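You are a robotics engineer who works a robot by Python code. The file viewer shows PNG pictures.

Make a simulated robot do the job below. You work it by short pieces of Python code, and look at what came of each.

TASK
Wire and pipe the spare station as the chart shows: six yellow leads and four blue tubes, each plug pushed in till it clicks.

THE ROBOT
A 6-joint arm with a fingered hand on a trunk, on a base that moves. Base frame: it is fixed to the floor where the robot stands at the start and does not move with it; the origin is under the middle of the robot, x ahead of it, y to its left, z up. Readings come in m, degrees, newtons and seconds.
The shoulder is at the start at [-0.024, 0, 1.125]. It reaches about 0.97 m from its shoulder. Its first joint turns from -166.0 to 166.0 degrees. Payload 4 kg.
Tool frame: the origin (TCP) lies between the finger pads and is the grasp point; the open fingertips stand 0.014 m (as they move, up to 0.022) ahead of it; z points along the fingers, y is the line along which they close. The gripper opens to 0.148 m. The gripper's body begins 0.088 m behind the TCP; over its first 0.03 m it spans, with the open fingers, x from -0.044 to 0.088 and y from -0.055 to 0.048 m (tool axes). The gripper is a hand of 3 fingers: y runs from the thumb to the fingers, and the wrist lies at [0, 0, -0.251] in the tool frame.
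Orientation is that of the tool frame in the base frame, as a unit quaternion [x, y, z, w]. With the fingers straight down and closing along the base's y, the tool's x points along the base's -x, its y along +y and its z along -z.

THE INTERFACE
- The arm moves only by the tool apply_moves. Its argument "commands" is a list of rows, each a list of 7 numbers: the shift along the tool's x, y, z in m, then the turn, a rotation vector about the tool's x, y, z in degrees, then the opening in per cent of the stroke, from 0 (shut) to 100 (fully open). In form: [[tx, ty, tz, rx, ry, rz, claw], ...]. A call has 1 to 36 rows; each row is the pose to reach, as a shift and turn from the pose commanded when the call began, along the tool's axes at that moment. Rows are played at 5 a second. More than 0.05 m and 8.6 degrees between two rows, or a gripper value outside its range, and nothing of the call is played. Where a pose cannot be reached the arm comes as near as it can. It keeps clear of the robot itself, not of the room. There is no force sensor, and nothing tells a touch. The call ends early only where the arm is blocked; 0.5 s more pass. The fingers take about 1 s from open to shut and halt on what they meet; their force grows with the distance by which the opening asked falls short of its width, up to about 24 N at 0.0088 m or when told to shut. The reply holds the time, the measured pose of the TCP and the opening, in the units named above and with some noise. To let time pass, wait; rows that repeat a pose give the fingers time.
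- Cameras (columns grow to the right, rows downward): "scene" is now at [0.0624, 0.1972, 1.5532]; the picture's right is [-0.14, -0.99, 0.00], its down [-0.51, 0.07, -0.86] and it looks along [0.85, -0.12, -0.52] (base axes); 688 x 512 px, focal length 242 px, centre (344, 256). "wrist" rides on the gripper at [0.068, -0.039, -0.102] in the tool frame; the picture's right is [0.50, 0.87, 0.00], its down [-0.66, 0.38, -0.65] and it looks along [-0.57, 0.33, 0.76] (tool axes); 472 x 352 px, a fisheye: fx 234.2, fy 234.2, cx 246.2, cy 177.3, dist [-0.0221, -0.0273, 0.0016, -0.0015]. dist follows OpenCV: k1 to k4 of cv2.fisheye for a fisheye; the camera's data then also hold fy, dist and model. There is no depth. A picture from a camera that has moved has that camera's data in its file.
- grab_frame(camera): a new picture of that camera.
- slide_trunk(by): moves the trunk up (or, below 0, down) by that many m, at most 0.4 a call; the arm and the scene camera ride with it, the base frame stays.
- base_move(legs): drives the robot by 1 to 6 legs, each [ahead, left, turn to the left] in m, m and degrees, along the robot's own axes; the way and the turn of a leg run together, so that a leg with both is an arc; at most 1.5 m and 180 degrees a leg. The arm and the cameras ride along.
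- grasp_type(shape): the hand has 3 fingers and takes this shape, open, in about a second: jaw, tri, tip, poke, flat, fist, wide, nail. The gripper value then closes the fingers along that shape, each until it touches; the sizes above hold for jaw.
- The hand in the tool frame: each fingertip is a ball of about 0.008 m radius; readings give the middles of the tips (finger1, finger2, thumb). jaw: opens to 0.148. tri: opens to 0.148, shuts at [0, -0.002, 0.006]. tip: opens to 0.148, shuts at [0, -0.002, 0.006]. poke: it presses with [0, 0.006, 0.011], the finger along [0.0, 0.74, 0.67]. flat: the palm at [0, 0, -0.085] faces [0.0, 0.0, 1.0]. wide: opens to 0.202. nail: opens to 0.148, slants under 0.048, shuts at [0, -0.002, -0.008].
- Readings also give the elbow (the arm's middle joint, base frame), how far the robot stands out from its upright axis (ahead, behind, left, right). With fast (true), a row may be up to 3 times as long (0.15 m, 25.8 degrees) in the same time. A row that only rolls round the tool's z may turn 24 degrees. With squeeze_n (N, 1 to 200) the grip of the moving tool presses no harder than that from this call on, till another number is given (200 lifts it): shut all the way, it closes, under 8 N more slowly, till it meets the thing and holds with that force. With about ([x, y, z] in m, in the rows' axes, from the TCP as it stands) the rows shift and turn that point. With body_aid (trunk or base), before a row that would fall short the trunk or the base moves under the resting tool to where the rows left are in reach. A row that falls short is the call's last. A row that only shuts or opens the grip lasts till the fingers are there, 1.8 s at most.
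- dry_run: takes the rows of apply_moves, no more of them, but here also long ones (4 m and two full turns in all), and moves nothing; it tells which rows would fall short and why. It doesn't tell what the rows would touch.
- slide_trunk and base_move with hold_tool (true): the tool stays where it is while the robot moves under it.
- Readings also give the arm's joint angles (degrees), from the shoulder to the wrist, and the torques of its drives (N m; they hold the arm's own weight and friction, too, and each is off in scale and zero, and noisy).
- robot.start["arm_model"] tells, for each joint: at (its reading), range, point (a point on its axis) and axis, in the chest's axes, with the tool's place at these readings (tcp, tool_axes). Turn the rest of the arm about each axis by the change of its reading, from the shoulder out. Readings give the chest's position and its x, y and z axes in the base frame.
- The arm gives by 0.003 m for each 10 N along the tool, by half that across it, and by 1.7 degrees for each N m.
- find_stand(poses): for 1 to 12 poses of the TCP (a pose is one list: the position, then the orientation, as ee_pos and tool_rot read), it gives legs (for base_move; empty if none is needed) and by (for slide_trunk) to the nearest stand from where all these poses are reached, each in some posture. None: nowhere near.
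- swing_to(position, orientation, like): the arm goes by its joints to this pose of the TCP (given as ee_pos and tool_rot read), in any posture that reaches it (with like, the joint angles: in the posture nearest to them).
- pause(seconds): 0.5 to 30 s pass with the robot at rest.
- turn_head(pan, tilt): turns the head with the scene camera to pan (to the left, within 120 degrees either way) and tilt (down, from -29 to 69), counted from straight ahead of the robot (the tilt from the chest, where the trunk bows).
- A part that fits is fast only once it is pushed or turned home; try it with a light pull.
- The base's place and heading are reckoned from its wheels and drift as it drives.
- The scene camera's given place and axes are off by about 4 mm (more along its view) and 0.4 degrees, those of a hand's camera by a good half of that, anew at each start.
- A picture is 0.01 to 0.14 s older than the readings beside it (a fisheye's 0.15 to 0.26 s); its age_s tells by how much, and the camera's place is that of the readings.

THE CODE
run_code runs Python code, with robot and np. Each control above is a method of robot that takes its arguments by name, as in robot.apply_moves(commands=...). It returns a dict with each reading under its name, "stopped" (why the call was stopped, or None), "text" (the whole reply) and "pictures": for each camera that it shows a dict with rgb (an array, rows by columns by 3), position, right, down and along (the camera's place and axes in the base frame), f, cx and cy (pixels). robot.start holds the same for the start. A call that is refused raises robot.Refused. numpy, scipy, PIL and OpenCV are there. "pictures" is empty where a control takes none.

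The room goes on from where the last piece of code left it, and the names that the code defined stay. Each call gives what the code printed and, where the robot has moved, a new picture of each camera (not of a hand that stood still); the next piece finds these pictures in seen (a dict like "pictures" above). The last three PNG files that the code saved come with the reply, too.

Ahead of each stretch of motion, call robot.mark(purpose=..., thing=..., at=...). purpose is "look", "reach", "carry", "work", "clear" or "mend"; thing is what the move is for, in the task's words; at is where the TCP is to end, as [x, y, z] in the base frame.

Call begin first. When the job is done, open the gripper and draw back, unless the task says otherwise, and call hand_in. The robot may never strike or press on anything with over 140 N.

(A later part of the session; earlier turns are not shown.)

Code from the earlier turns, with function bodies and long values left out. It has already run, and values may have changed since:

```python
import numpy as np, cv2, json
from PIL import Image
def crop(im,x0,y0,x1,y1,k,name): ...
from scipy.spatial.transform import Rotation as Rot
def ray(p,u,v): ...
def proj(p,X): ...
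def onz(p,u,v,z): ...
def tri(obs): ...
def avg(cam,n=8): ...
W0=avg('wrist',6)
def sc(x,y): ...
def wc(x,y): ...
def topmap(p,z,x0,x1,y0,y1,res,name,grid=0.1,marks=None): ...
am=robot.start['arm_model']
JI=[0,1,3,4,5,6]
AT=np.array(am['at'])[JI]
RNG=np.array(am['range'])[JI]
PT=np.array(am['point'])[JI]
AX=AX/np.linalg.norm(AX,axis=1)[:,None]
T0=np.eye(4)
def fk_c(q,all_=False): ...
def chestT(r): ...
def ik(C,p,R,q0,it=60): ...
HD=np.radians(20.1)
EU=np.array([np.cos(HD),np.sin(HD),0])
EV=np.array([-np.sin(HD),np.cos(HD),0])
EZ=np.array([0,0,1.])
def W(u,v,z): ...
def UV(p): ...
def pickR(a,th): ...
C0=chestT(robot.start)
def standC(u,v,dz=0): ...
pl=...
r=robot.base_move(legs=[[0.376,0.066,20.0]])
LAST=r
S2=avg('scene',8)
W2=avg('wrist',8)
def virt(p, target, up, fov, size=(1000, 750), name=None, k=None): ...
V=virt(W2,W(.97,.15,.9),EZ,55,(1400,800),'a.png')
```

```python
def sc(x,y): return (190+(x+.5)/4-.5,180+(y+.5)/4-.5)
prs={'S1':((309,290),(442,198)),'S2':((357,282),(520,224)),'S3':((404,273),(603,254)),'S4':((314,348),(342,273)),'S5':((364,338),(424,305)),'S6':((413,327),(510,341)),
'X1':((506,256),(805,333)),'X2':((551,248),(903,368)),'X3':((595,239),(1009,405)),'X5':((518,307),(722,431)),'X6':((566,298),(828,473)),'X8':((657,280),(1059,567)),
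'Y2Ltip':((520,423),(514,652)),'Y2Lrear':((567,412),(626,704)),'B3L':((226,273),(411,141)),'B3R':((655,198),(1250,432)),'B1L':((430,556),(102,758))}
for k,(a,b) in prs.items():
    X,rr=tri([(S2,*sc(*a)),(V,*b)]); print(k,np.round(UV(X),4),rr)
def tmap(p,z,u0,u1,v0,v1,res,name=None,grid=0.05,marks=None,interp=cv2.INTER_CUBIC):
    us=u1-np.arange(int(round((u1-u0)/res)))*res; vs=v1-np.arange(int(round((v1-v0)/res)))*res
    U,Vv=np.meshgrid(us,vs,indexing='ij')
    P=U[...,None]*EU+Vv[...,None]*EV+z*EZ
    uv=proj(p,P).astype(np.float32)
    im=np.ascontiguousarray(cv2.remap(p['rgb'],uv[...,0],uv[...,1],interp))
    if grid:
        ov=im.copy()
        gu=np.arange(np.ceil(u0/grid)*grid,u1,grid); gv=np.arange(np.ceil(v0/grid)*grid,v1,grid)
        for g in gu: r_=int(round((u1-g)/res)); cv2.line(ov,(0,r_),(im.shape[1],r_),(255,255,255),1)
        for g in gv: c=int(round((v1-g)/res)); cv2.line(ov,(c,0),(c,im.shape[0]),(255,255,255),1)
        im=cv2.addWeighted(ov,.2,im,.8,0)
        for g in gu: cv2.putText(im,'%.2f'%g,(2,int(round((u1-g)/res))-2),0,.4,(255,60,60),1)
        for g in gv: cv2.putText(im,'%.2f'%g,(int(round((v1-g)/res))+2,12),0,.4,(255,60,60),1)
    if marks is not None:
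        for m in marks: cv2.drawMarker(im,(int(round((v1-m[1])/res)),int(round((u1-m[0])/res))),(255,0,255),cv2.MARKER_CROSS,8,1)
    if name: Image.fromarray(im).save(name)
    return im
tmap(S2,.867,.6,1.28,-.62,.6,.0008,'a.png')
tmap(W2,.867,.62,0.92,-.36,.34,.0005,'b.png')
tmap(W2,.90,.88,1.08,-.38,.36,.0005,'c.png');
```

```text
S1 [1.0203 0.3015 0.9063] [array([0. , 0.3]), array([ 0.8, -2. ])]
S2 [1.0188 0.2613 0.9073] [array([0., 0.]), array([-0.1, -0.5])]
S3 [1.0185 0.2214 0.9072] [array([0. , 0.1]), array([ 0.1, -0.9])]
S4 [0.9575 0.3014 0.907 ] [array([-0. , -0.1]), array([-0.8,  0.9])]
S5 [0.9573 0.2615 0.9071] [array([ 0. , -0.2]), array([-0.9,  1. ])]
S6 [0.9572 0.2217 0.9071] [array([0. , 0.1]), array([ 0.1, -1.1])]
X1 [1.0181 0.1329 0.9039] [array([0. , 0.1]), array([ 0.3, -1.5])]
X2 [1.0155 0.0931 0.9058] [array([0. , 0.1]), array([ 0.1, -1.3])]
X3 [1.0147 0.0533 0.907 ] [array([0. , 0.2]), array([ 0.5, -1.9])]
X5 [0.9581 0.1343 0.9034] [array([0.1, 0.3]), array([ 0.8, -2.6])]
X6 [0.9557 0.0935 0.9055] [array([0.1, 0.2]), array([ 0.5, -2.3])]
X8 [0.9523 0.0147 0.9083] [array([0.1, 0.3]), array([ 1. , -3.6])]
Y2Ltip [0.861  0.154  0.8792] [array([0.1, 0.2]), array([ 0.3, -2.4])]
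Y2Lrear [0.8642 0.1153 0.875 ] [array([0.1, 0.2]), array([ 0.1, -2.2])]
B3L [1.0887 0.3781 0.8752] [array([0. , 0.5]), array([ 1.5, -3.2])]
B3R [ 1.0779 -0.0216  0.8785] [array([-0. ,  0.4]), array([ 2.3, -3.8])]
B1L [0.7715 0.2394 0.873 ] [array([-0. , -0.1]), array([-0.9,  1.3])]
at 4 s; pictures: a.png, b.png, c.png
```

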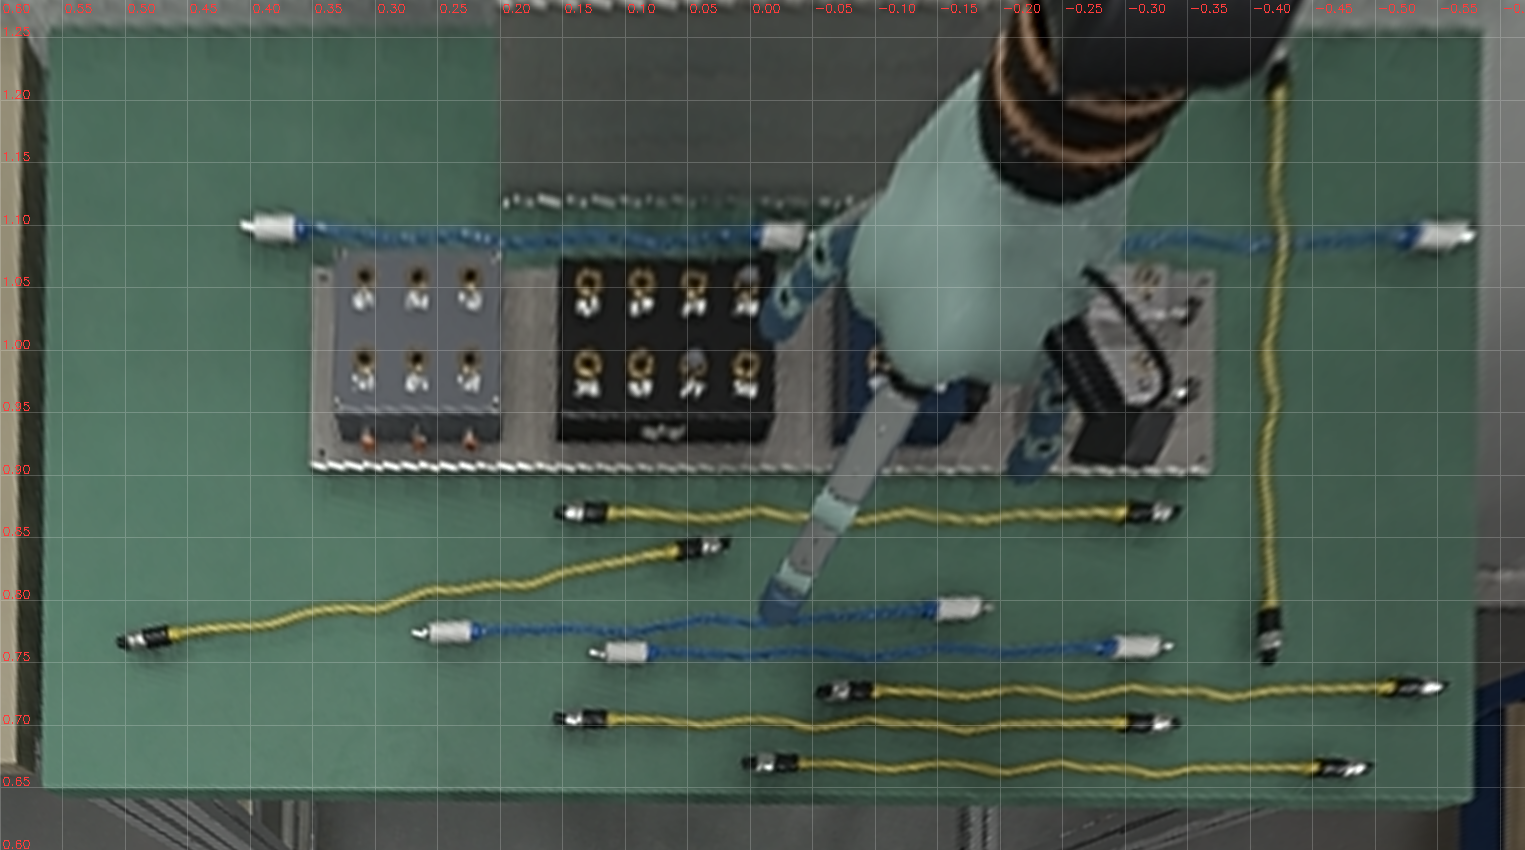

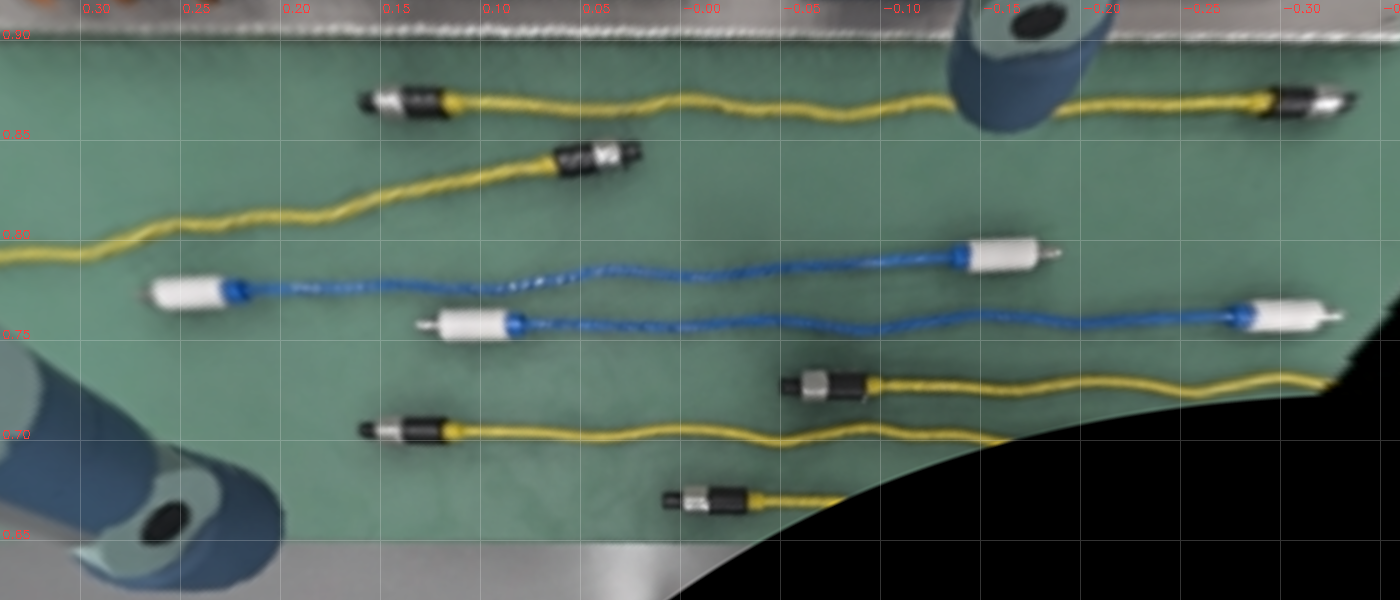

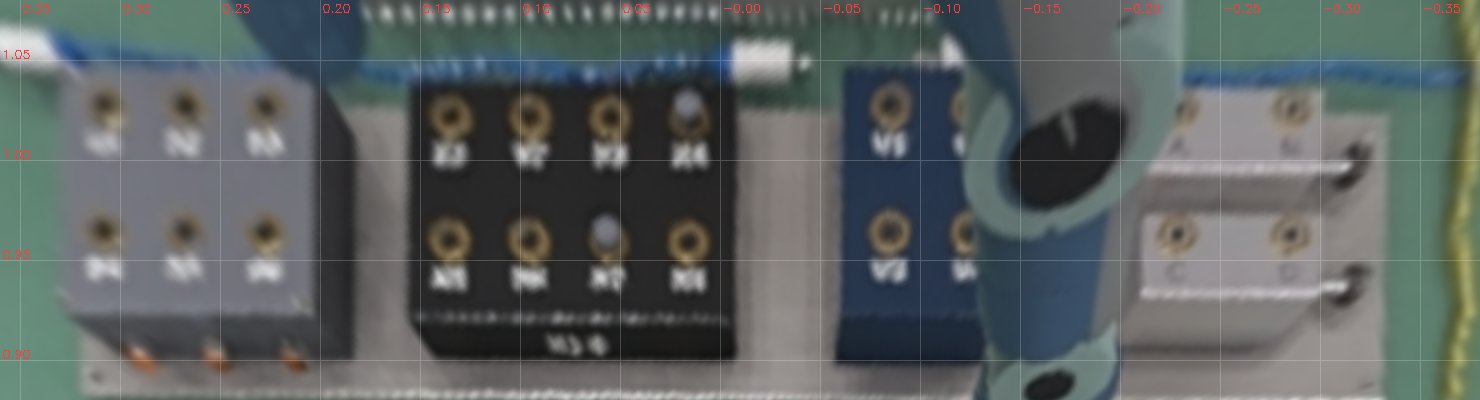

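```python
from scipy.spatial.transform import Slerp
from scipy.ndimage import gaussian_filter1d
ST={'r':LAST,'claw':100.}
def mpose(r=None):
    r=r or ST['r']; return np.array(r['ee_pos']),Rot.from_quat(r['tool_rot']).as_matrix()
ST['cmd']=mpose()
def qnow(): return np.array(ST['r']['joint angles'])[JI]
def plan(wps,start=None,vmax=0.04,wmax=7.0,smooth=0.03,vend=None,minrows=1):
    # wps: list of (p,R,claw); gives a blended list of absolute (p,R,claw) rows
    p0,R0=start or ST['cmd']; pts=[(p0,R0,ST['claw'])]+list(wps)
    P=[];Q=[];Cw=[]; ds=0.001; K=vmax/np.radians(wmax)
    for (pa,Ra,ca),(pb,Rb,cb) in zip(pts[:-1],pts[1:]):
        rv=Rot.from_matrix(Ra.T@Rb).as_rotvec(); L=max(np.linalg.norm(np.array(pb)-pa),K*np.linalg.norm(rv),ds)
        n=int(np.ceil(L/ds)); t=np.arange(n)/n
        P.append(pa+t[:,None]*(np.array(pb)-pa)); Q.append((Rot.from_matrix(Ra)*Rot.from_rotvec(t[:,None]*rv)).as_quat()); Cw.append(ca+t*(cb-ca))
    P=np.vstack(P+[np.array(pts[-1][0])[None]]); Q=np.vstack(Q+[Rot.from_matrix(pts[-1][1]).as_quat()[None]]); Cw=np.r_[np.concatenate(Cw),pts[-1][2]]
    for i in range(1,len(Q)):
        if Q[i]@Q[i-1]<0: Q[i]=-Q[i]
    A=np.c_[P,Q,Cw]; n=len(A)
    if smooth and len(wps)>1:
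        sg=smooth/ds/2; m=min(n-1,int(4*sg))
        B=np.vstack([2*A[0]-A[m:0:-1],A,2*A[-1]-A[-2:-m-2:-1]])
        A2=gaussian_filter1d(B,sg,axis=0,mode='nearest',radius=m)[m:m+n]; A2[0]=A[0]; A2[-1]=A[-1]; A=A2
    Rs=Rot.from_quat(A[:,3:7])
    d=np.maximum(np.linalg.norm(np.diff(A[:,:3],axis=0),axis=1),K*(Rs[:-1].inv()*Rs[1:]).magnitude())+1e-7
    s=np.r_[0,np.cumsum(d)]; L=s[-1]
    N=max(minrows,1)
    while True:
        k=np.arange(N); w=np.minimum(1,np.minimum((k+1)/2.5,(N-k)/3.5))
        if L*w.max()/w.sum()<=vmax: break
        N+=1
    sk=np.cumsum(w)/w.sum()*L
    out=[]
    for x in sk:
        a=np.array([np.interp(x,s,A[:,j]) for j in range(8)])
        out.append((a[:3],Rot.from_quat(a[3:7]).as_matrix(),float(np.clip(a[7],0,100))))
    return out
def torows(path,start=None):
    p0,R0=start or ST['cmd']
    return [[*map(float,R0.T@(p-p0)),*map(float,np.degrees(Rot.from_matrix(R0.T@R).as_rotvec())),float(c)] for p,R,c in path]
def check(path,verbose=True):
    C=chestT(ST['r']); q=qnow(); qs=[]; es=[]
    for p,R,c in path:
        q,e=ik(C,p,R,q); qs.append(q); es.append(e)
    qs=np.array(qs); dq=np.abs(np.diff(np.vstack([qnow(),qs]),axis=0)).max(0)
    if verbose: print('rows',len(path),'max err',round(max(es),4),'end q',np.round(qs[-1]),'min',np.round(qs.min(0)),'max',np.round(qs.max(0)),'max step',np.round(dq))
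    return qs,np.array(es)
LOG=[]
def show(r):
    p,R=mpose(r); pc,Rc=ST['cmd']
    print('t',r['time_s'],'stopped',r['stopped'],'uvz',np.round(UV(p),4),'off mm',np.round(UV(p-pc)*1000,1),'deg',np.round(UV(np.degrees(Rot.from_matrix(R@Rc.T).as_rotvec())),2),'gap',r['finger_gap'])
    print('  tips',r['fingertips'],'\n  q',r['joint angles'],'tau',r['joint torques'],'chest',r['chest position'])
def run(path,quiet=False,**kw):
    for i in range(0,len(path),36):
        part=path[i:i+36]
        r=robot.apply_moves(commands=torows(part),**kw)
        ST['r']=r; ST['cmd']=(part[-1][0],part[-1][1]); ST['claw']=part[-1][2]; LOG.append((ST['cmd'],ST['claw'],{k:v for k,v in r.items() if k!='pictures'}))
        if r['stopped']:
            print('STOPPED',r['text']); ST['cmd']=mpose(r); break
    if not quiet: show(r)
    return r
# wrist camera in the tool frame, as given
p_,R_=mpose(LAST)
Rc_=np.array([W2['right'],W2['down'],W2['along']]).T
print(R_.T@(W2['position']-p_), R_.T@Rc_)
p_,R_=mpose(robot.start); print(R_.T@(W0['position']-p_), R_.T@np.array([W0['right'],W0['down'],W0['along']]).T)
TH=57
a=W(-0.17,0.985,0); Rp=pickR(a,TH)
pin=W(0.770,0.474,0.872)
pre=pin-Rp@np.array([0,0.0087,0.010])+EZ*0.05-a*0.01
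path=plan([(pre+EZ*0.07-a*0.04,Rp,30),(pre,Rp,24)])
check(path); print(robot.dry_run(commands=torows(path))['text'])
```

```text
[ 0.06744603 -0.03788461 -0.1028    ] [[ 0.50015211 -0.6547339  -0.56667714]
 [ 0.86595707  0.37812481  0.32739468]
 [ 0.         -0.6545      0.7561    ]]
[ 0.06769966 -0.0389     -0.0997648 ] [[ 0.4993982  -0.65409109 -0.56821207]
 [ 0.8664      0.3781      0.3263    ]
 [ 0.0013988  -0.65510949  0.75546509]]
rows 29 max err 0.0 end q [-30.  41. 102.  85.  49.  38.] min [-30.  -5.  92.  -1.  49. -84.] max [ -4.  41. 116.  85.  83.  44.] max step [2. 4. 3. 6. 4. 8.]
every row is in reach
fingertips at the last pose, as now bent (base frame): [[0.637, 0.719, 0.898], [0.514, 0.648, 0.898], [0.542, 0.741, 1.001]]
at 4 s; pictures: scene, wrist
```

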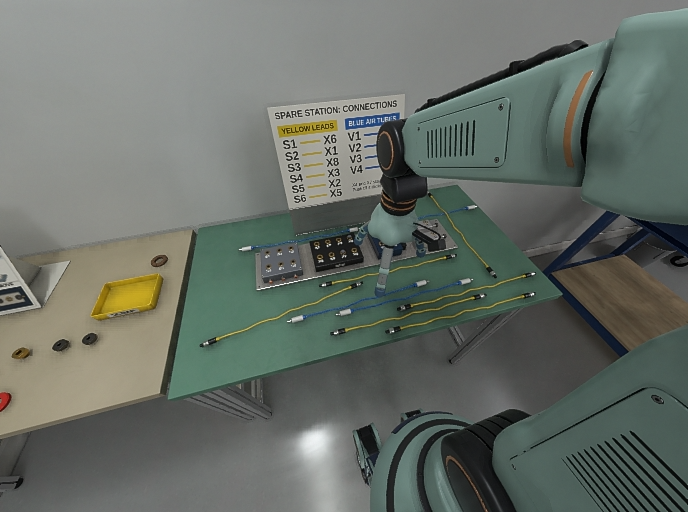

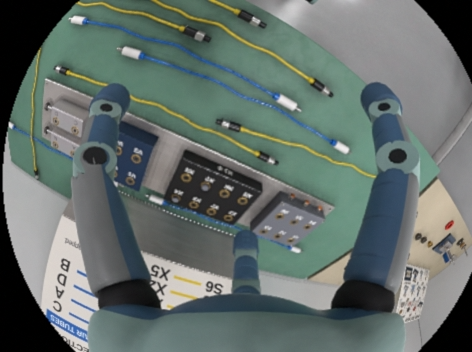

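```python
robot.mark(purpose="reach",thing="first plug of the yellow lead for S2-X1",at=[float(x) for x in pre])
r=run(path)
def camT(p):
    T=np.eye(4); T[:3,:3]=Rot.from_matrix(np.array([p['right'],p['down'],p['along']]).T).as_matrix(); T[:3,3]=p['position']; return T
PICS=[]
def look(n=4,scene=True):
    global Wp,Sp
    Wp=avg('wrist',n); Sp=avg('scene',max(2,n//2)) if scene else None
    PICS.append(dict(W=Wp,S=Sp,r={k:v for k,v in ST['r'].items() if k!='pictures'},cmd=ST['cmd']))
    p_,R_=mpose(); pc,Rc=ST['cmd']
    print('pic',len(PICS)-1,'cam in tool(meas)',np.round(R_.T@(Wp['position']-p_),4),'(cmd)',np.round(Rc.T@(Wp['position']-pc),4))
look(6)
crop(Wp['rgb'],100,40,400,300,4,'a.png')
crop(Sp['rgb'],170,250,350,380,6,'b.png')
```

```text
t 10.2 stopped None uvz [0.7719 0.4609 0.9345] off mm [-0.4  0.3 -0.2] deg [ 0.09 -0.13 -0.03] gap 0.0373
  tips [[0.0209, 0.013, 0.0046], [-0.0223, 0.0132, 0.0056], [-0.0002, -0.0247, 0.0052]] 
  q [-29.7, 41.1, 0.0, 101.5, 85.3, 49.1, 37.6] tau [-1.85, -23.05, -0.01, -6.61, 0.43, 0.87, -0.05] chest [0.3135, 0.1144, 1.1301]
pic 0 cam in tool(meas) [ 0.0688 -0.0404 -0.1017] (cmd) [ 0.0682 -0.0405 -0.1014]
at 10 s; pictures: scene, wrist, a.png, b.png
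```

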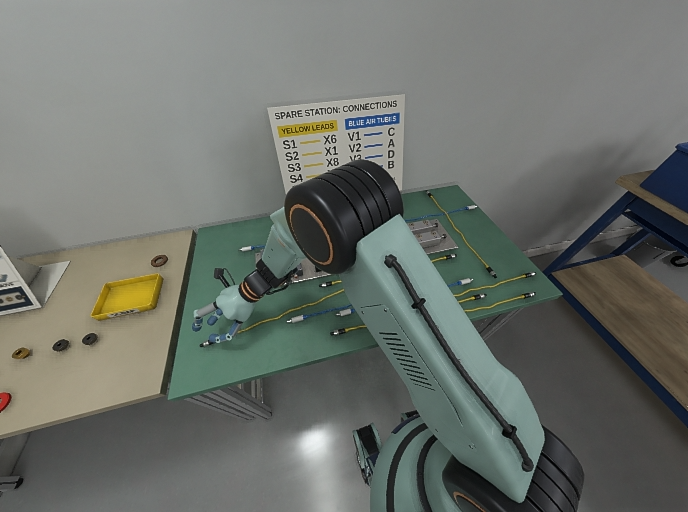

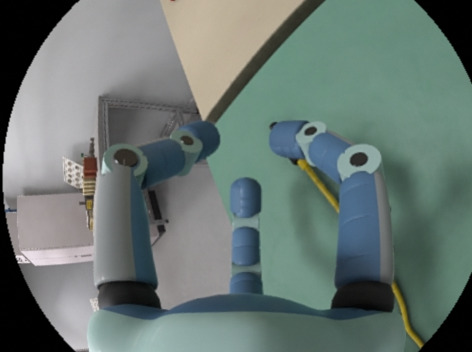

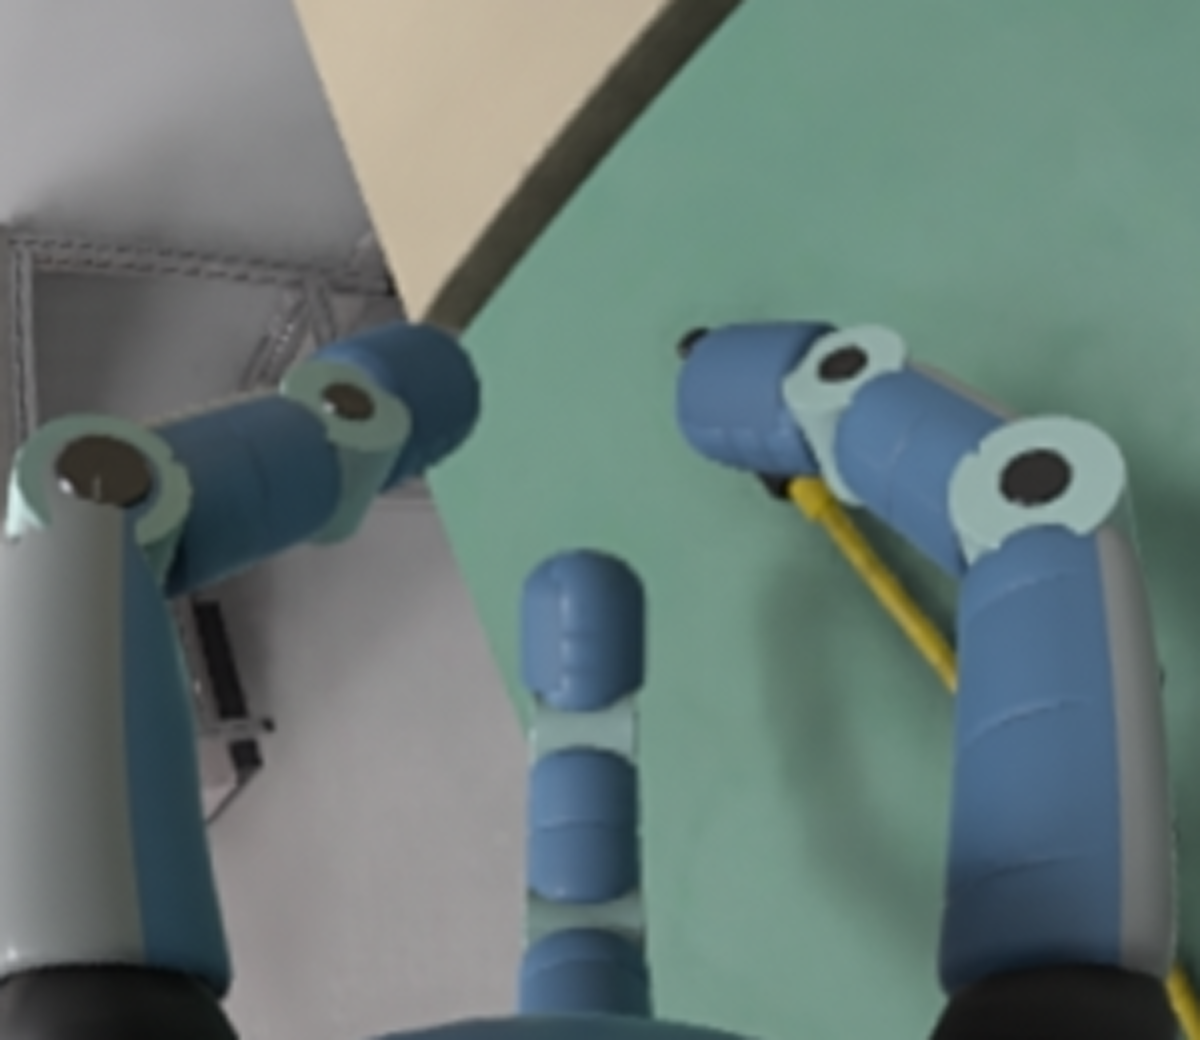

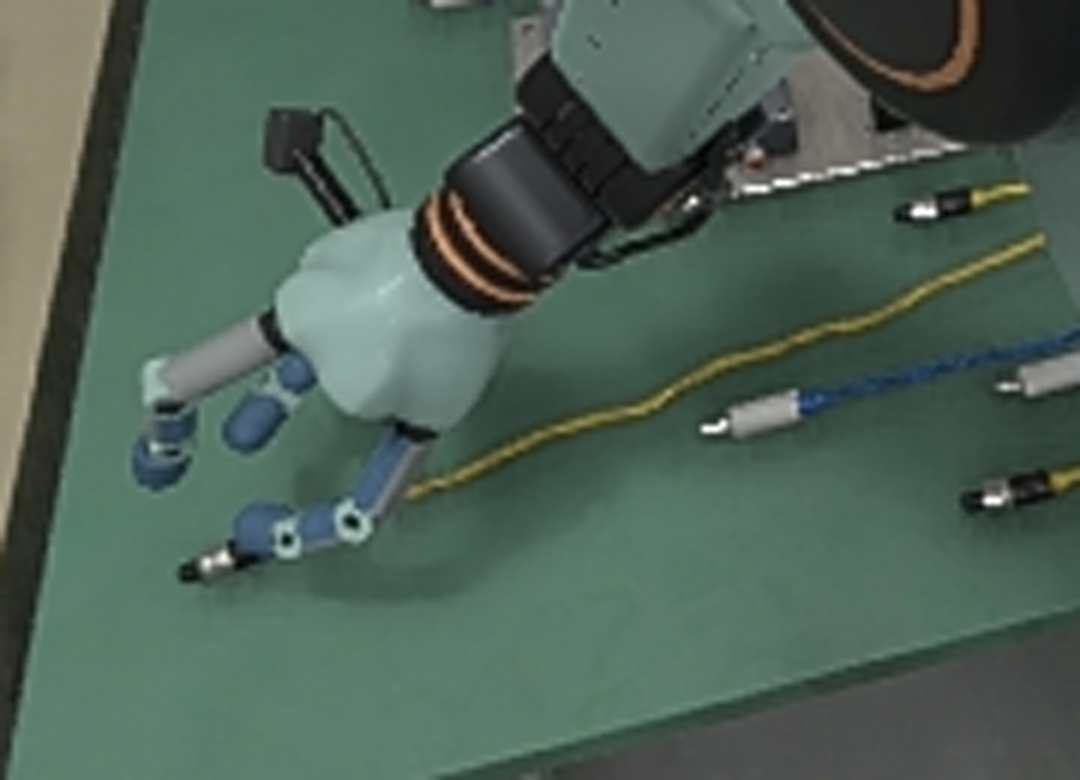

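```python
CAMP=np.array([0.0681,-0.0393,-0.1017])
CAMR=Rot.from_matrix(np.array([[0.5,-0.6547,-0.5669],[0.866,0.378,0.3273],[0,-0.6546,0.756]])).as_matrix()
def toolcam(p):
    q=dict(p); q.update(position=CAMP,right=CAMR[:,0],down=CAMR[:,1],along=CAMR[:,2]); return q
TC=toolcam(Wp)
def wc(x,y): return (100+(x+.5)/4-.5,40+(y+.5)/4-.5)
def onplane(p,u,v,n,d):
    o=np.array(p['position']); r_=ray(p,u,v); return o+r_*(d-o@n)/(r_@n)
e1=np.array([np.cos(np.pi/6),.5,0]); n1=np.array([.5,-np.cos(np.pi/6),0]); et=np.array([0,-1.,0]); nt=np.array([1.,0,0])
for nm,xy,e,n in(('f1 mid',(1035,476),e1,n1),('f1 dist',(842,362),e1,n1),('th mid',(102,470),et,nt),('th dist',(348,401),et,nt)):
    X=onplane(TC,*wc(*xy),n,0.009); print(nm,'r,z',round(X@e,4),round(X[2],4))
im=cv2.resize(Wp['rgb'][40:300,100:400],None,fx=4,fy=4,interpolation=cv2.INTER_CUBIC)
for t in ST['r']['fingertips']:
    uv=proj(TC,t); rad=0.008/np.linalg.norm(np.array(t)-CAMP)*234.2*4
    cv2.circle(im,(int((uv[0]-100+.5)*4),int((uv[1]-40+.5)*4)),int(rad),(255,0,0),1)
Image.fromarray(im).save('a.png')
def sc(x,y): return (170+(x+.5)/6-.5,250+(y+.5)/6-.5)
for a_,b_ in(((180,573),(686,340)),((409,493),(1000,760))):
    X,rr=tri([(Sp,*sc(*a_)),(Wp,*wc(*b_))]); print(np.round(UV(X),4),rr)
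for z in(.867,.870,.873):
    print(z,'tip',np.round(UV(onz(Wp,*wc(686,340),z)),4),'rear',np.round(UV(onz(Wp,*wc(793,486),z)),4),'cable',np.round(UV(onz(Wp,*wc(950,680),z)),4),'| S tip',np.round(UV(onz(Sp,*sc(180,573),z)),4))
tmap(Wp,.870,.70,.86,.36,.58,.0003,'b.png',grid=.02)
tmap(S2,.870,.70,.86,.36,.58,.0003,'c.png',grid=.02);
```

```text
f1 mid r,z 0.0516 -0.0395
f1 dist r,z 0.0392 -0.0093
th mid r,z 0.0548 -0.0406
th dist r,z 0.0356 -0.0152
[0.7634 0.5051 0.8751] [array([-1.1, -0.1]), array([1.9, 2.5])]
[0.7773 0.405  0.8694] [array([ 0.3, -0.2]), array([-0.8, -0.8])]
0.867 tip [0.7583 0.5135 0.867 ] rear [0.7638 0.4708 0.867 ] cable [0.7745 0.4216 0.867 ] | S tip [0.7665 0.5062 0.867 ]
0.87 tip [0.76   0.5116 0.87  ] rear [0.7654 0.4696 0.87  ] cable [0.7759 0.4214 0.87  ] | S tip [0.765  0.5047 0.87  ]
0.873 tip [0.7618 0.5096 0.873 ] rear [0.7671 0.4685 0.873 ] cable [0.7774 0.4212 0.873 ] | S tip [0.7635 0.5033 0.873 ]
at 10 s; pictures: a.png, b.png, c.png
```

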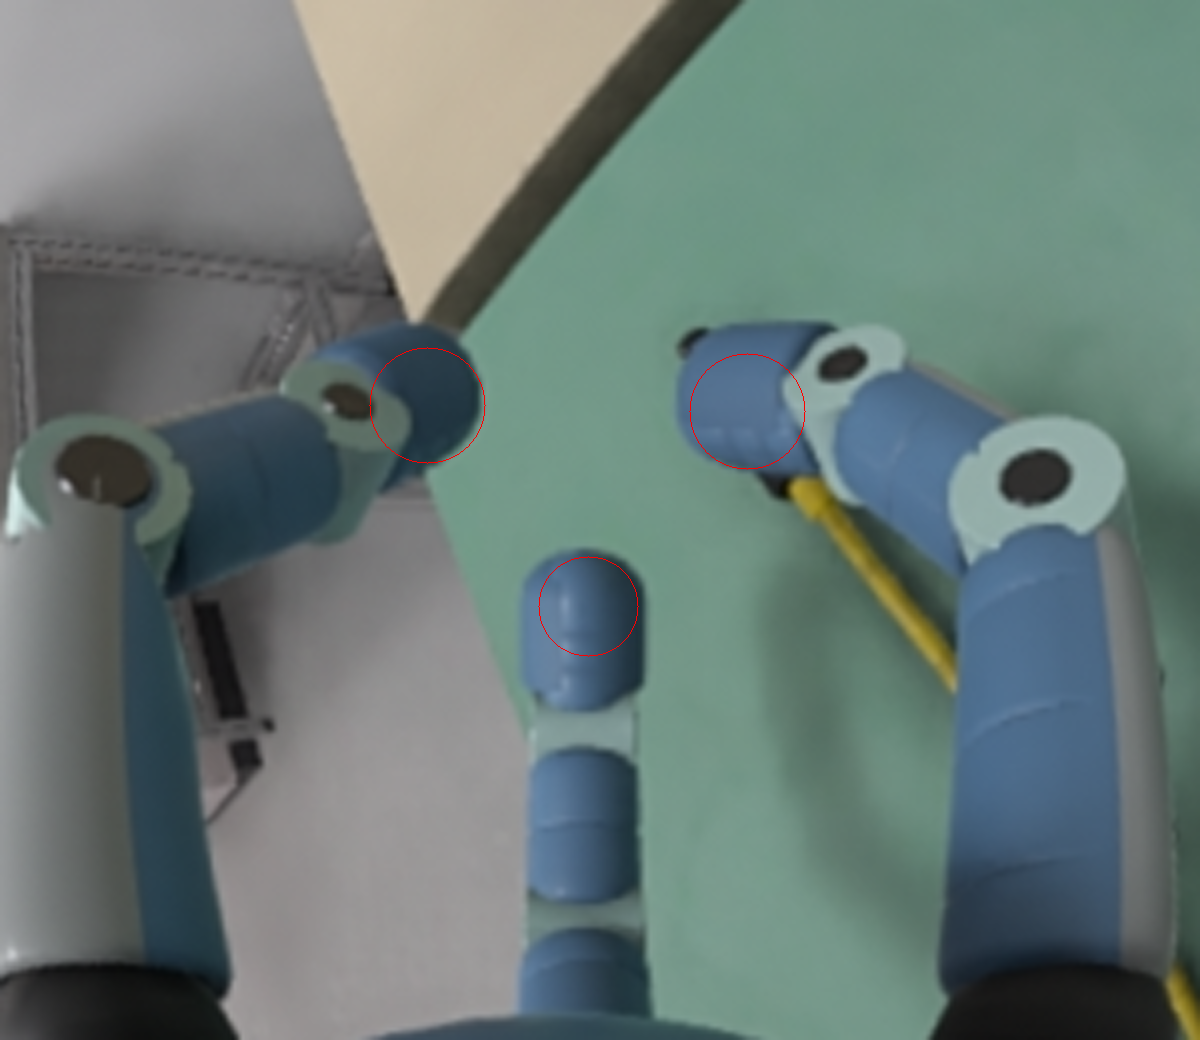

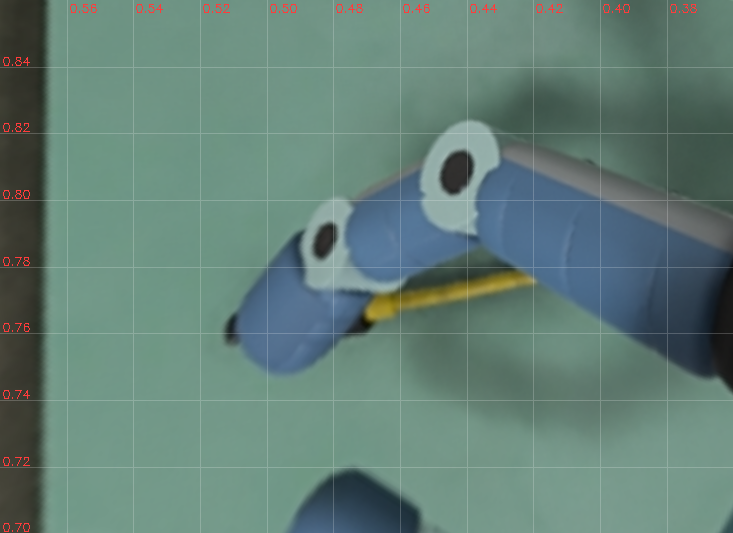

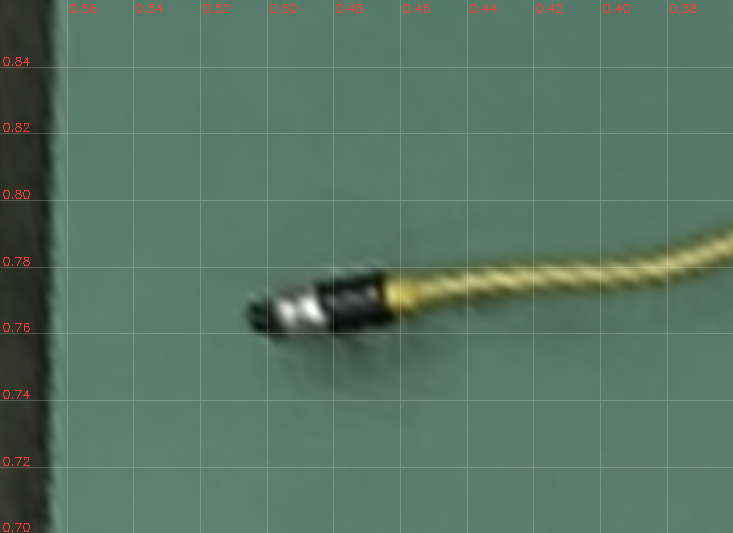

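```python
a=W(-0.175,0.985,0); a/=np.linalg.norm(a); Rp=pickR(a,55)
pin=W(0.767,0.475,0.8745)
PINT=np.array([0,0.0092,0.006])
tgt=pin-Rp@PINT
robot.mark(purpose="reach",thing="first plug of the yellow lead for S2-X1",at=[float(x) for x in tgt])
path=plan([(tgt+EZ*0.017-a*0.016,Rp,24)],vmax=0.02)
r=run(path); look(6)
crop(Wp['rgb'],170,70,350,230,6,'a.png')
crop(Sp['rgb'],180,290,270,370,10,'b.png')
```

```text
t 11.0 stopped None uvz [0.7713 0.4601 0.9044] off mm [1.5 0.5 1.9] deg [ 0.09 -0.09  0.38] gap 0.0359
  tips [[0.0223, 0.0127, 0.005], [-0.0223, 0.0132, 0.0056], [-0.0004, -0.0261, 0.0055]] 
  q [-30.0, 44.2, 0.0, 100.7, 85.6, 47.4, 35.7] tau [-1.36, -22.41, 0.25, -6.5, 0.35, 0.89, -0.05] chest [0.3135, 0.1144, 1.1301]
pic 1 cam in tool(meas) [ 0.0654 -0.0371 -0.1001] (cmd) [ 0.0672 -0.0391 -0.1008]
at 11 s; pictures: scene, wrist, a.png, b.png
```

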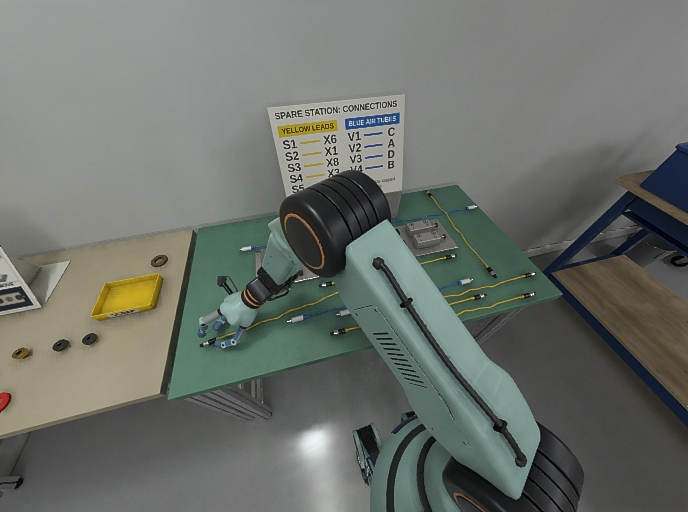

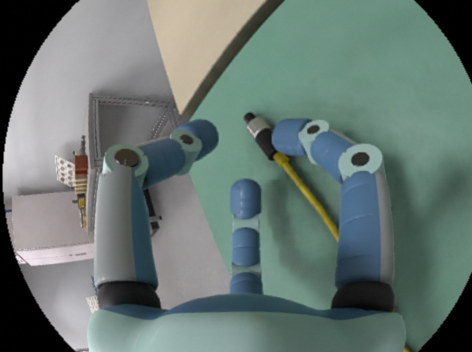

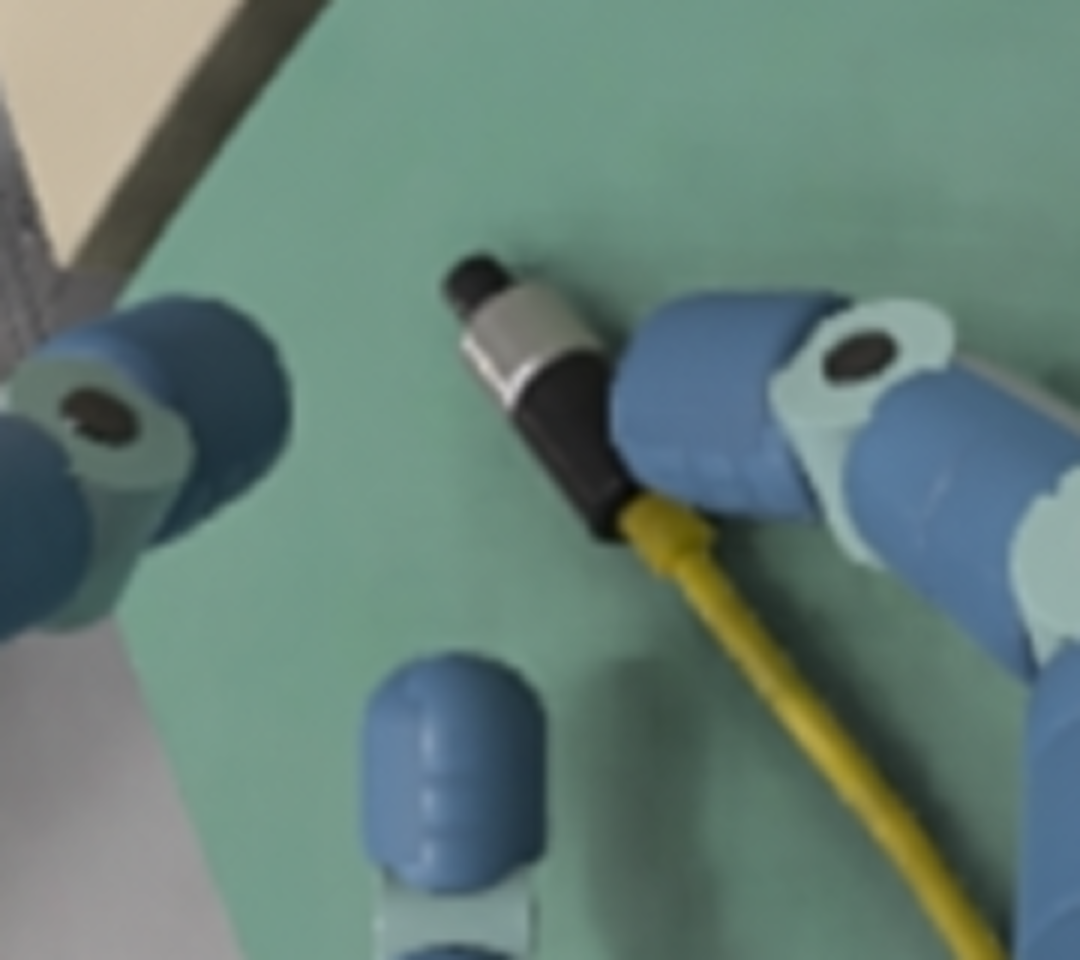

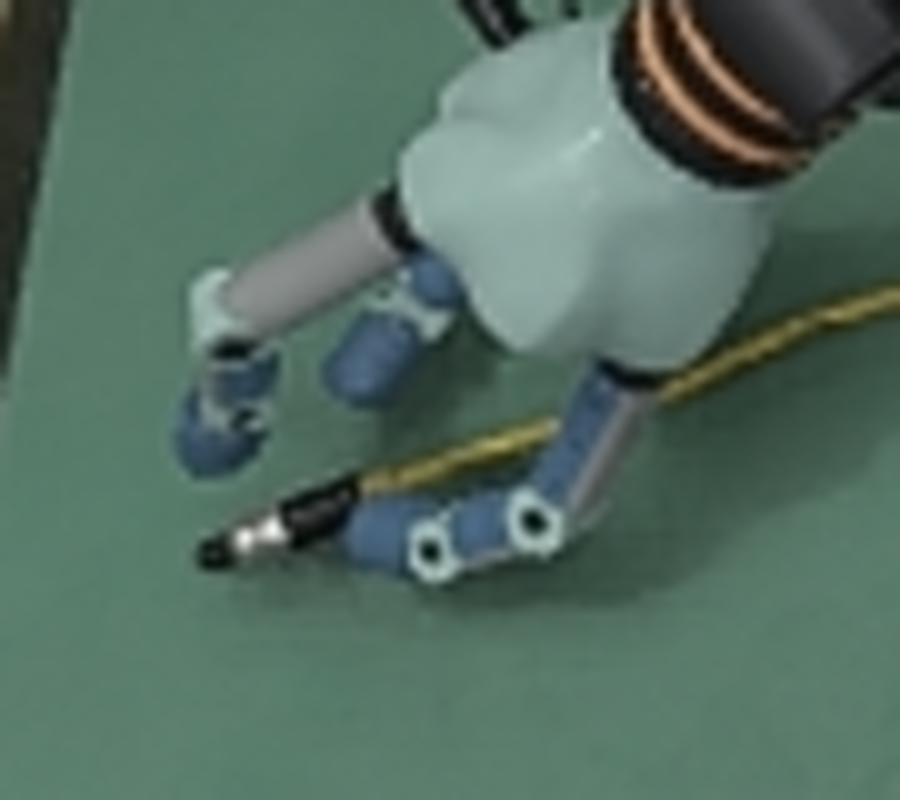

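```python
from scipy.optimize import least_squares
from scipy.ndimage import map_coordinates, gaussian_filter
def toolpose(p):
    T=camT(p); R=T[:3,:3]@CAMR.T; return T[:3,3]-R@CAMP,R
YEL=[(0,.010,.0042),(.010,.022,.0072),(.022,.043,.0068),(.043,.052,.0043)]
BLU=[(0,.011,.0025),(.011,.045,.008),(.045,.055,.0055)]
def unit(v): v=np.asarray(v,float); return v/np.linalg.norm(v)
def fingercaps(tips):
    caps=[]
    for t in tips:
        t=np.array(t); r_=np.hypot(t[0],t[1]); e=np.array([t[0],t[1],0])/r_; Z=np.array([0,0,1.])
        d=t+e*0.0125-Z*0.0165; m=e*(0.037+0.6*r_)-Z*0.040; b=e*0.036-Z*0.088
        caps+=[(t+e*.001,d,0.0105),(d,m,0.0105),(m,b,0.012)]
    return caps
def seg_occl(o,X,A,B,rad):
    # is the sight line o->X blocked by capsule AB
    ts=np.linspace(0,1,12)[:,None]; Cc=A+ts*(B-A)
    D=X-o; L=np.linalg.norm(D,axis=1); D=D/L[:,None]
    t=(Cc-o)@D.T; dist2=((Cc-o)**2).sum(1)[:,None]-t**2
    return ((dist2<rad**2)&(t<L[None]+0.002)&(t>0)).any(0)
def cyl_occl(o,X,tip,a,s0,s1,rad):
    D=X-o; L=np.linalg.norm(D,axis=1); D=D/L[:,None]
    oc=o-tip; os_=-(oc@a); ds=-(D@a); op=oc-(oc@a)*a; Dp=D-(D@a)[:,None]*a
    A=(Dp**2).sum(1); B=Dp@op; Cq=op@op-rad**2; disc=B*B-A*Cq; ok=disc>0; sq=np.sqrt(np.maximum(disc,0))
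    t0=(-B-sq)/A; t1=(-B+sq)/A; ta=(s0-os_)/ds; tb=(s1-os_)/ds
    lo=np.maximum(t0,np.minimum(ta,tb)); hi=np.minimum(t1,np.maximum(ta,tb))
    return ok&(lo<hi)&(lo<L-0.0008)
def contour(o,tip,a,model):
    # contour points and tangents of the stacked cylinders, seen from o
    X=[];T=[];I=[]
    oc=o-tip; n=oc-(oc@a)*a; d=np.linalg.norm(n); n/=d; b=np.cross(a,n); so=-(oc@a)
    for i,(s0,s1,rad) in enumerate(model):
        ph=np.arccos(min(rad/d,1)); ns=max(3,int(round((MREF[len(model)][i])/0.0015)))
        for sg in(-1,1):
            for s in np.linspace(s0+0.001,s1-0.001,ns):
                X.append(tip-a*s+rad*(np.cos(ph)*n+sg*np.sin(ph)*b)); T.append(a); I.append((i,0))
        for j,s in enumerate((s0,s1)):
            for an in np.radians(np.arange(-168,180,24)):
                X.append(tip-a*s+rad*(np.cos(an)*n+np.sin(an)*b)); T.append(-np.sin(an)*n+np.cos(an)*b); I.append((i,1+j))
    return np.array(X),np.array(T),np.array(I)
MREF={4:[.010,.012,.021,.009],3:[.011,.034,.010]}
def visible(p,X,tip,a,model,caps):
    o=np.array(p['position']); v=np.ones(len(X),bool)
    for s0,s1,rad in model: v&=~cyl_occl(o,X,tip,a,s0,s1,rad*0.985)
    for A,B,rad in caps: v&=~seg_occl(o,X,A,B,rad+0.0008)
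    return v
def edges(p,X,T,rng):
    if '_f' not in p: p['_f']=gaussian_filter(p['rgb'].astype(np.float32),(0.4,0.4,0))
    im=p['_f']; uv=proj(p,X); t=proj(p,X+T*1e-4)-uv; t/=np.linalg.norm(t,axis=1)[:,None]+1e-12; nr=np.c_[-t[:,1],t[:,0]]
    ks=np.arange(-rng-.5,rng+.51,0.125); Pp=uv[:,None]+ks[None,:,None]*nr[:,None]
    prof=np.stack([map_coordinates(im[...,c],[Pp[...,1],Pp[...,0]],order=3,prefilter=False,mode='nearest') for c in range(3)],-1)
    g=np.linalg.norm(prof[:,8:]-prof[:,:-8],axis=-1); kk=ks[4:-4]
    j=(g*np.exp(-.5*(kk/(rng*1.0))**2)).argmax(1)
    for _ in range(6):
        jl=np.maximum(j-1,0); jr=np.minimum(j+1,len(kk)-1); ii=np.arange(len(j))
        j=np.where(g[ii,jr]>g[ii,j],jr,np.where(g[ii,jl]>g[ii,j],jl,j))
    gm=g[np.arange(len(j)),j]; ok=(gm>9)&(j>0)&(j<len(kk)-1)
    return uv+kk[j][:,None]*nr,nr,ok,gm
def drawplug(im,p,tip,a,model,caps,x0,y0,k,col=(255,0,0)):
    X,T,I=contour(np.array(p['position']),tip,a,model); v=visible(p,X,tip,a,model,caps)
    for q in proj(p,X[v]): cv2.circle(im,(int((q[0]-x0+.5)*k),int((q[1]-y0+.5)*k)),1,col,-1)
def zoom(p,c,half=45,k=8,gam=1.0):
    x0=int(np.clip(round(c[0])-half,0,p['rgb'].shape[1]-2*half)); y0=int(np.clip(round(c[1])-half,0,p['rgb'].shape[0]-2*half))
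    im=cv2.resize(p['rgb'][y0:y0+2*half,x0:x0+2*half],None,fx=k,fy=k,interpolation=cv2.INTER_CUBIC)
    if gam!=1: im=(255*(im/255.)**gam).astype(np.uint8)
    return np.ascontiguousarray(im),x0,y0
def worldcaps(pic):
    p_,R_=toolpose(pic['W']); return [(p_+R_@A,p_+R_@B,rad) for A,B,rad in fingercaps(pic['r']['fingertips'])]
def fitgen(views,x0,unpack,prior,iters=(4,3,2,1.5,1.5)):
    x=np.array(x0,float)
    for rng in iters:
        obs=[]
        tip,a,model=unpack(x)
        for p,caps in views:
            X,T,I=contour(np.array(p['position']),tip,a,model); v=visible(p,X,tip,a,model,caps)
            e,nr,ok,gm=edges(p,X,T,rng); obs.append((p,v&ok,e,nr,np.minimum(gm/30,1)))
        def f(x):
            tip,a,model=unpack(x); res=[]
            for p,m,e,nr,w in obs:
                X,T,I=contour(np.array(p['position']),tip,a,model); res.append((((proj(p,X)-e)*nr).sum(1)*w)[m]/0.4)
            return np.concatenate(res)
        def g(x):
            r_=f(x); r_=np.sign(r_)*np.sqrt(np.log1p(r_**2)); return np.r_[r_,prior(x)]
        sol=least_squares(g,x,x_scale=1e-3,diff_step=None,max_nfev=30); x=sol.x
    r_=f(x)*0.4
    return x,len(r_),float(np.median(np.abs(r_)))
views=[(PICS[i]['W'],worldcaps(PICS[i])) for i in(0,1)]
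def wc(x,y): return (170+(x+.5)/6-.5,70+(y+.5)/6-.5)
print(UV(tri([(PICS[0]['W'],100+815/4-.4,40+505/4-.4),(PICS[1]['W'],*wc(683,555))])[0]))
for z in(.87,.873,.876): print(np.round(UV(onz(Wp,*wc(474,280),z)),4),np.round(UV(onz(Wp,*wc(683,555),z)),4))
def unp(x):
    m=[(0,x[4],x[8]),(x[4],x[5],x[9]),(x[5],x[6],x[10]),(x[6],x[7],x[11])]
    return W(*x[:3]),unit(W(x[3]*30,1,0)),m
t0=UV(onz(Wp,*wc(474,280),.873))
x0=np.r_[t0,-0.175/30,.010,.022,.043,.052,.0042,.0072,.0068,.0043]
x,n,e=fitgen(views,x0,unp,lambda x:(x-x0)/0.004)
print(np.round(x,4),x[3]*30,n,e)
ims=[]
for p,caps in views:
    tip,a_,m=unp(x); im,xa,ya=zoom(p,proj(p,tip-a_*.025),40,9); drawplug(im,p,tip,a_,m,caps,xa,ya,9); ims.append(im)
Image.fromarray(np.hstack(ims)).save('a.png')
```

```text
[0.74086069 0.47993705 0.8205551 ]
[0.7638 0.505  0.87  ] [0.771  0.4597 0.87  ]
[0.7658 0.5027 0.873 ] [0.7729 0.4585 0.873 ]
[0.7679 0.5005 0.876 ] [0.7747 0.4573 0.876 ]
[ 0.7655  0.5032  0.873  -0.0054  0.0083  0.0201  0.0432  0.0518  0.0038
  0.0058  0.0064  0.0021] -0.16104934215324432 81 0.12792744563161304
at 11 s; pictures: a.png
```

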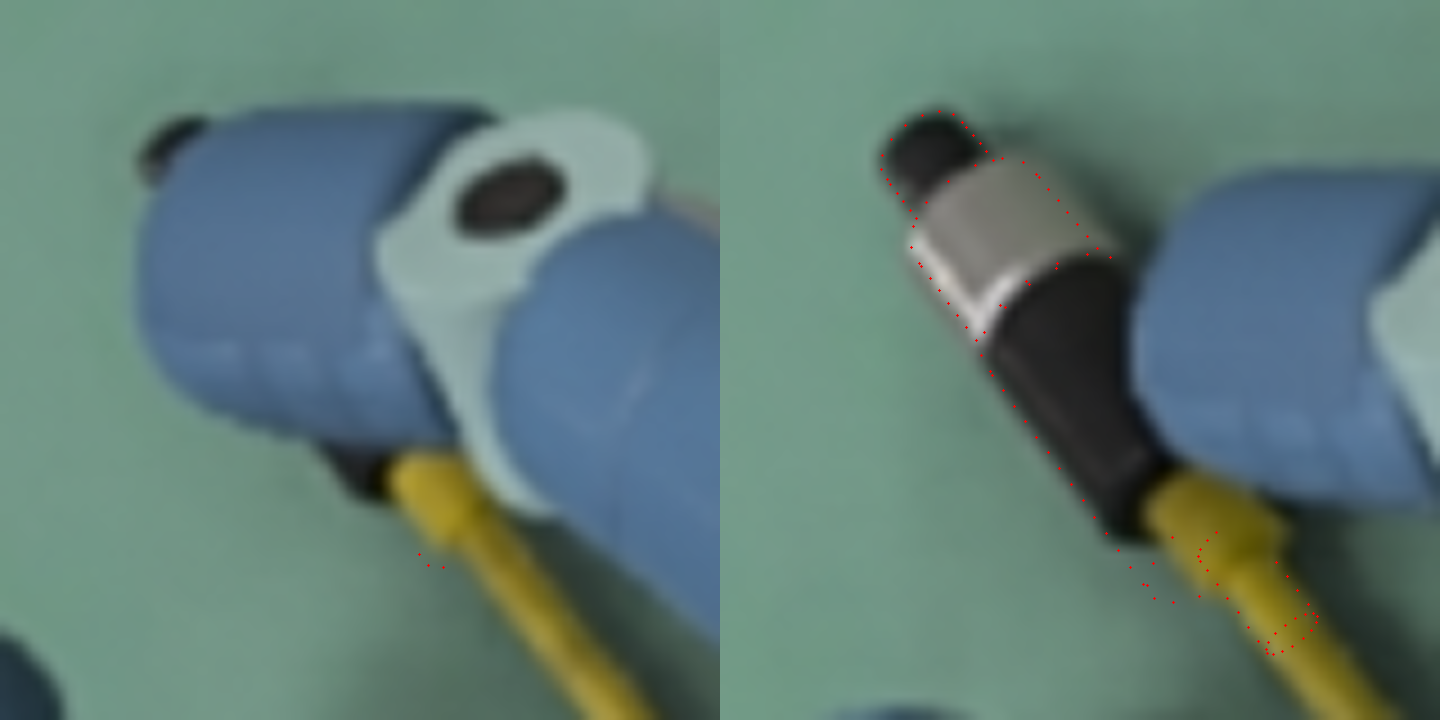

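```python
for pic in PICS:
    p_,R_=toolpose(pic['W']); pc,Rc=pic['cmd']; pm,Rm=mpose(pic['r'])
    T=chestT(pic['r'])@fk_c(np.array(pic['r']['joint angles'])[JI])
    f=lambda p,R:(np.round(UV(p-pc)*1000,1),np.round(UV(np.degrees(Rot.from_matrix(R@Rc.T).as_rotvec())),2))
    print('cam',f(p_,R_),'read',f(pm,Rm),'fk',f(T[:3,3],T[:3,:3]))
for i in range(4):
    g=robot.grab_frame(camera='wrist'); q=g['pictures']['wrist']; print(q['position'],q['along'],q['age_s'],g['text'])
print(ST['r']['pictures']['wrist']['position'],ST['r']['pictures']['wrist']['along'])
A=tmap(PICS[0]['W'],.873,.72,.84,.36,.54,.00025,None,grid=.02); B=tmap(PICS[1]['W'],.873,.72,.84,.36,.54,.00025,None,grid=.02)
Image.fromarray(np.vstack([A,B])).save('a.png')
A=tmap(PICS[0]['W'],.866,.60,1.0,.50,.70,.0005,None,grid=.02); B=tmap(PICS[1]['W'],.866,.60,1.0,.50,.70,.0005,None,grid=.02); C_=tmap(S2,.866,.60,1.0,.50,.70,.0005,None,grid=.02)
Image.fromarray(np.hstack([A,B,C_])).save('b.png')
```

```text
cam (array([0.1, 1.2, 0.8]), array([ 0.11, -0.06, -0.06])) read (array([-0.4,  0.3, -0.2]), array([ 0.09, -0.13, -0.03])) fk (array([0.4, 0.4, 1.6]), array([ 0.1 , -0.14,  0.01]))
cam (array([-0.9,  0.5, -0.7]), array([ 0.22, -0.14,  0.18])) read (array([1.5, 0.5, 1.9]), array([ 0.09, -0.09,  0.38])) fk (array([0.4, 0.3, 2.1]), array([ 0.13, -0.06,  0.14]))
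[0.6533 0.6779 0.9923] [-0.7066  0.089  -0.702 ] 0.173 taken
[0.6533 0.6779 0.9923] [-0.7066  0.089  -0.702 ] 0.173 taken
[0.6533 0.6779 0.9923] [-0.7066  0.089  -0.702 ] 0.173 taken
[0.6533 0.6779 0.9923] [-0.7066  0.089  -0.702 ] 0.173 taken
Traceback (most recent call last):
  File "code16", line 9, in <module>
    print(ST['r']['pictures']['wrist']['position'],ST['r']['pictures']['wrist']['along'])
          ~~~~~~~~~~~~~~~~~~~^^^^^^^^^
KeyError: 'wrist'
at 11 s; pictures: none, as the robot has not moved
```

```python
A=tmap(PICS[0]['W'],.873,.72,.84,.36,.54,.00025,None,grid=.02); B=tmap(PICS[1]['W'],.873,.72,.84,.36,.54,.00025,None,grid=.02)
Image.fromarray(np.vstack([A,B])).save('a.png')
A=tmap(PICS[0]['W'],.866,.60,1.0,.50,.70,.0005,None,grid=.02); B=tmap(PICS[1]['W'],.866,.60,1.0,.50,.70,.0005,None,grid=.02); C_=tmap(S2,.866,.60,1.0,.50,.70,.0005,None,grid=.02)
Image.fromarray(np.hstack([A,B,C_])).save('b.png')
A=tmap(PICS[0]['S'],.873,.72,.84,.36,.54,.00025,None,grid=.02); B=tmap(PICS[1]['S'],.873,.72,.84,.36,.54,.00025,None,grid=.02)
Image.fromarray(np.vstack([A,B])).save('c.png')
print(PICS[0]['S']['position'],PICS[1]['S']['position'],S2['position'])
```

```text
[0.3443 0.3278 1.5251] [0.3443 0.3279 1.5251] [0.3445 0.328  1.5251]
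at 11 s; pictures: a.png, b.png, c.png
```

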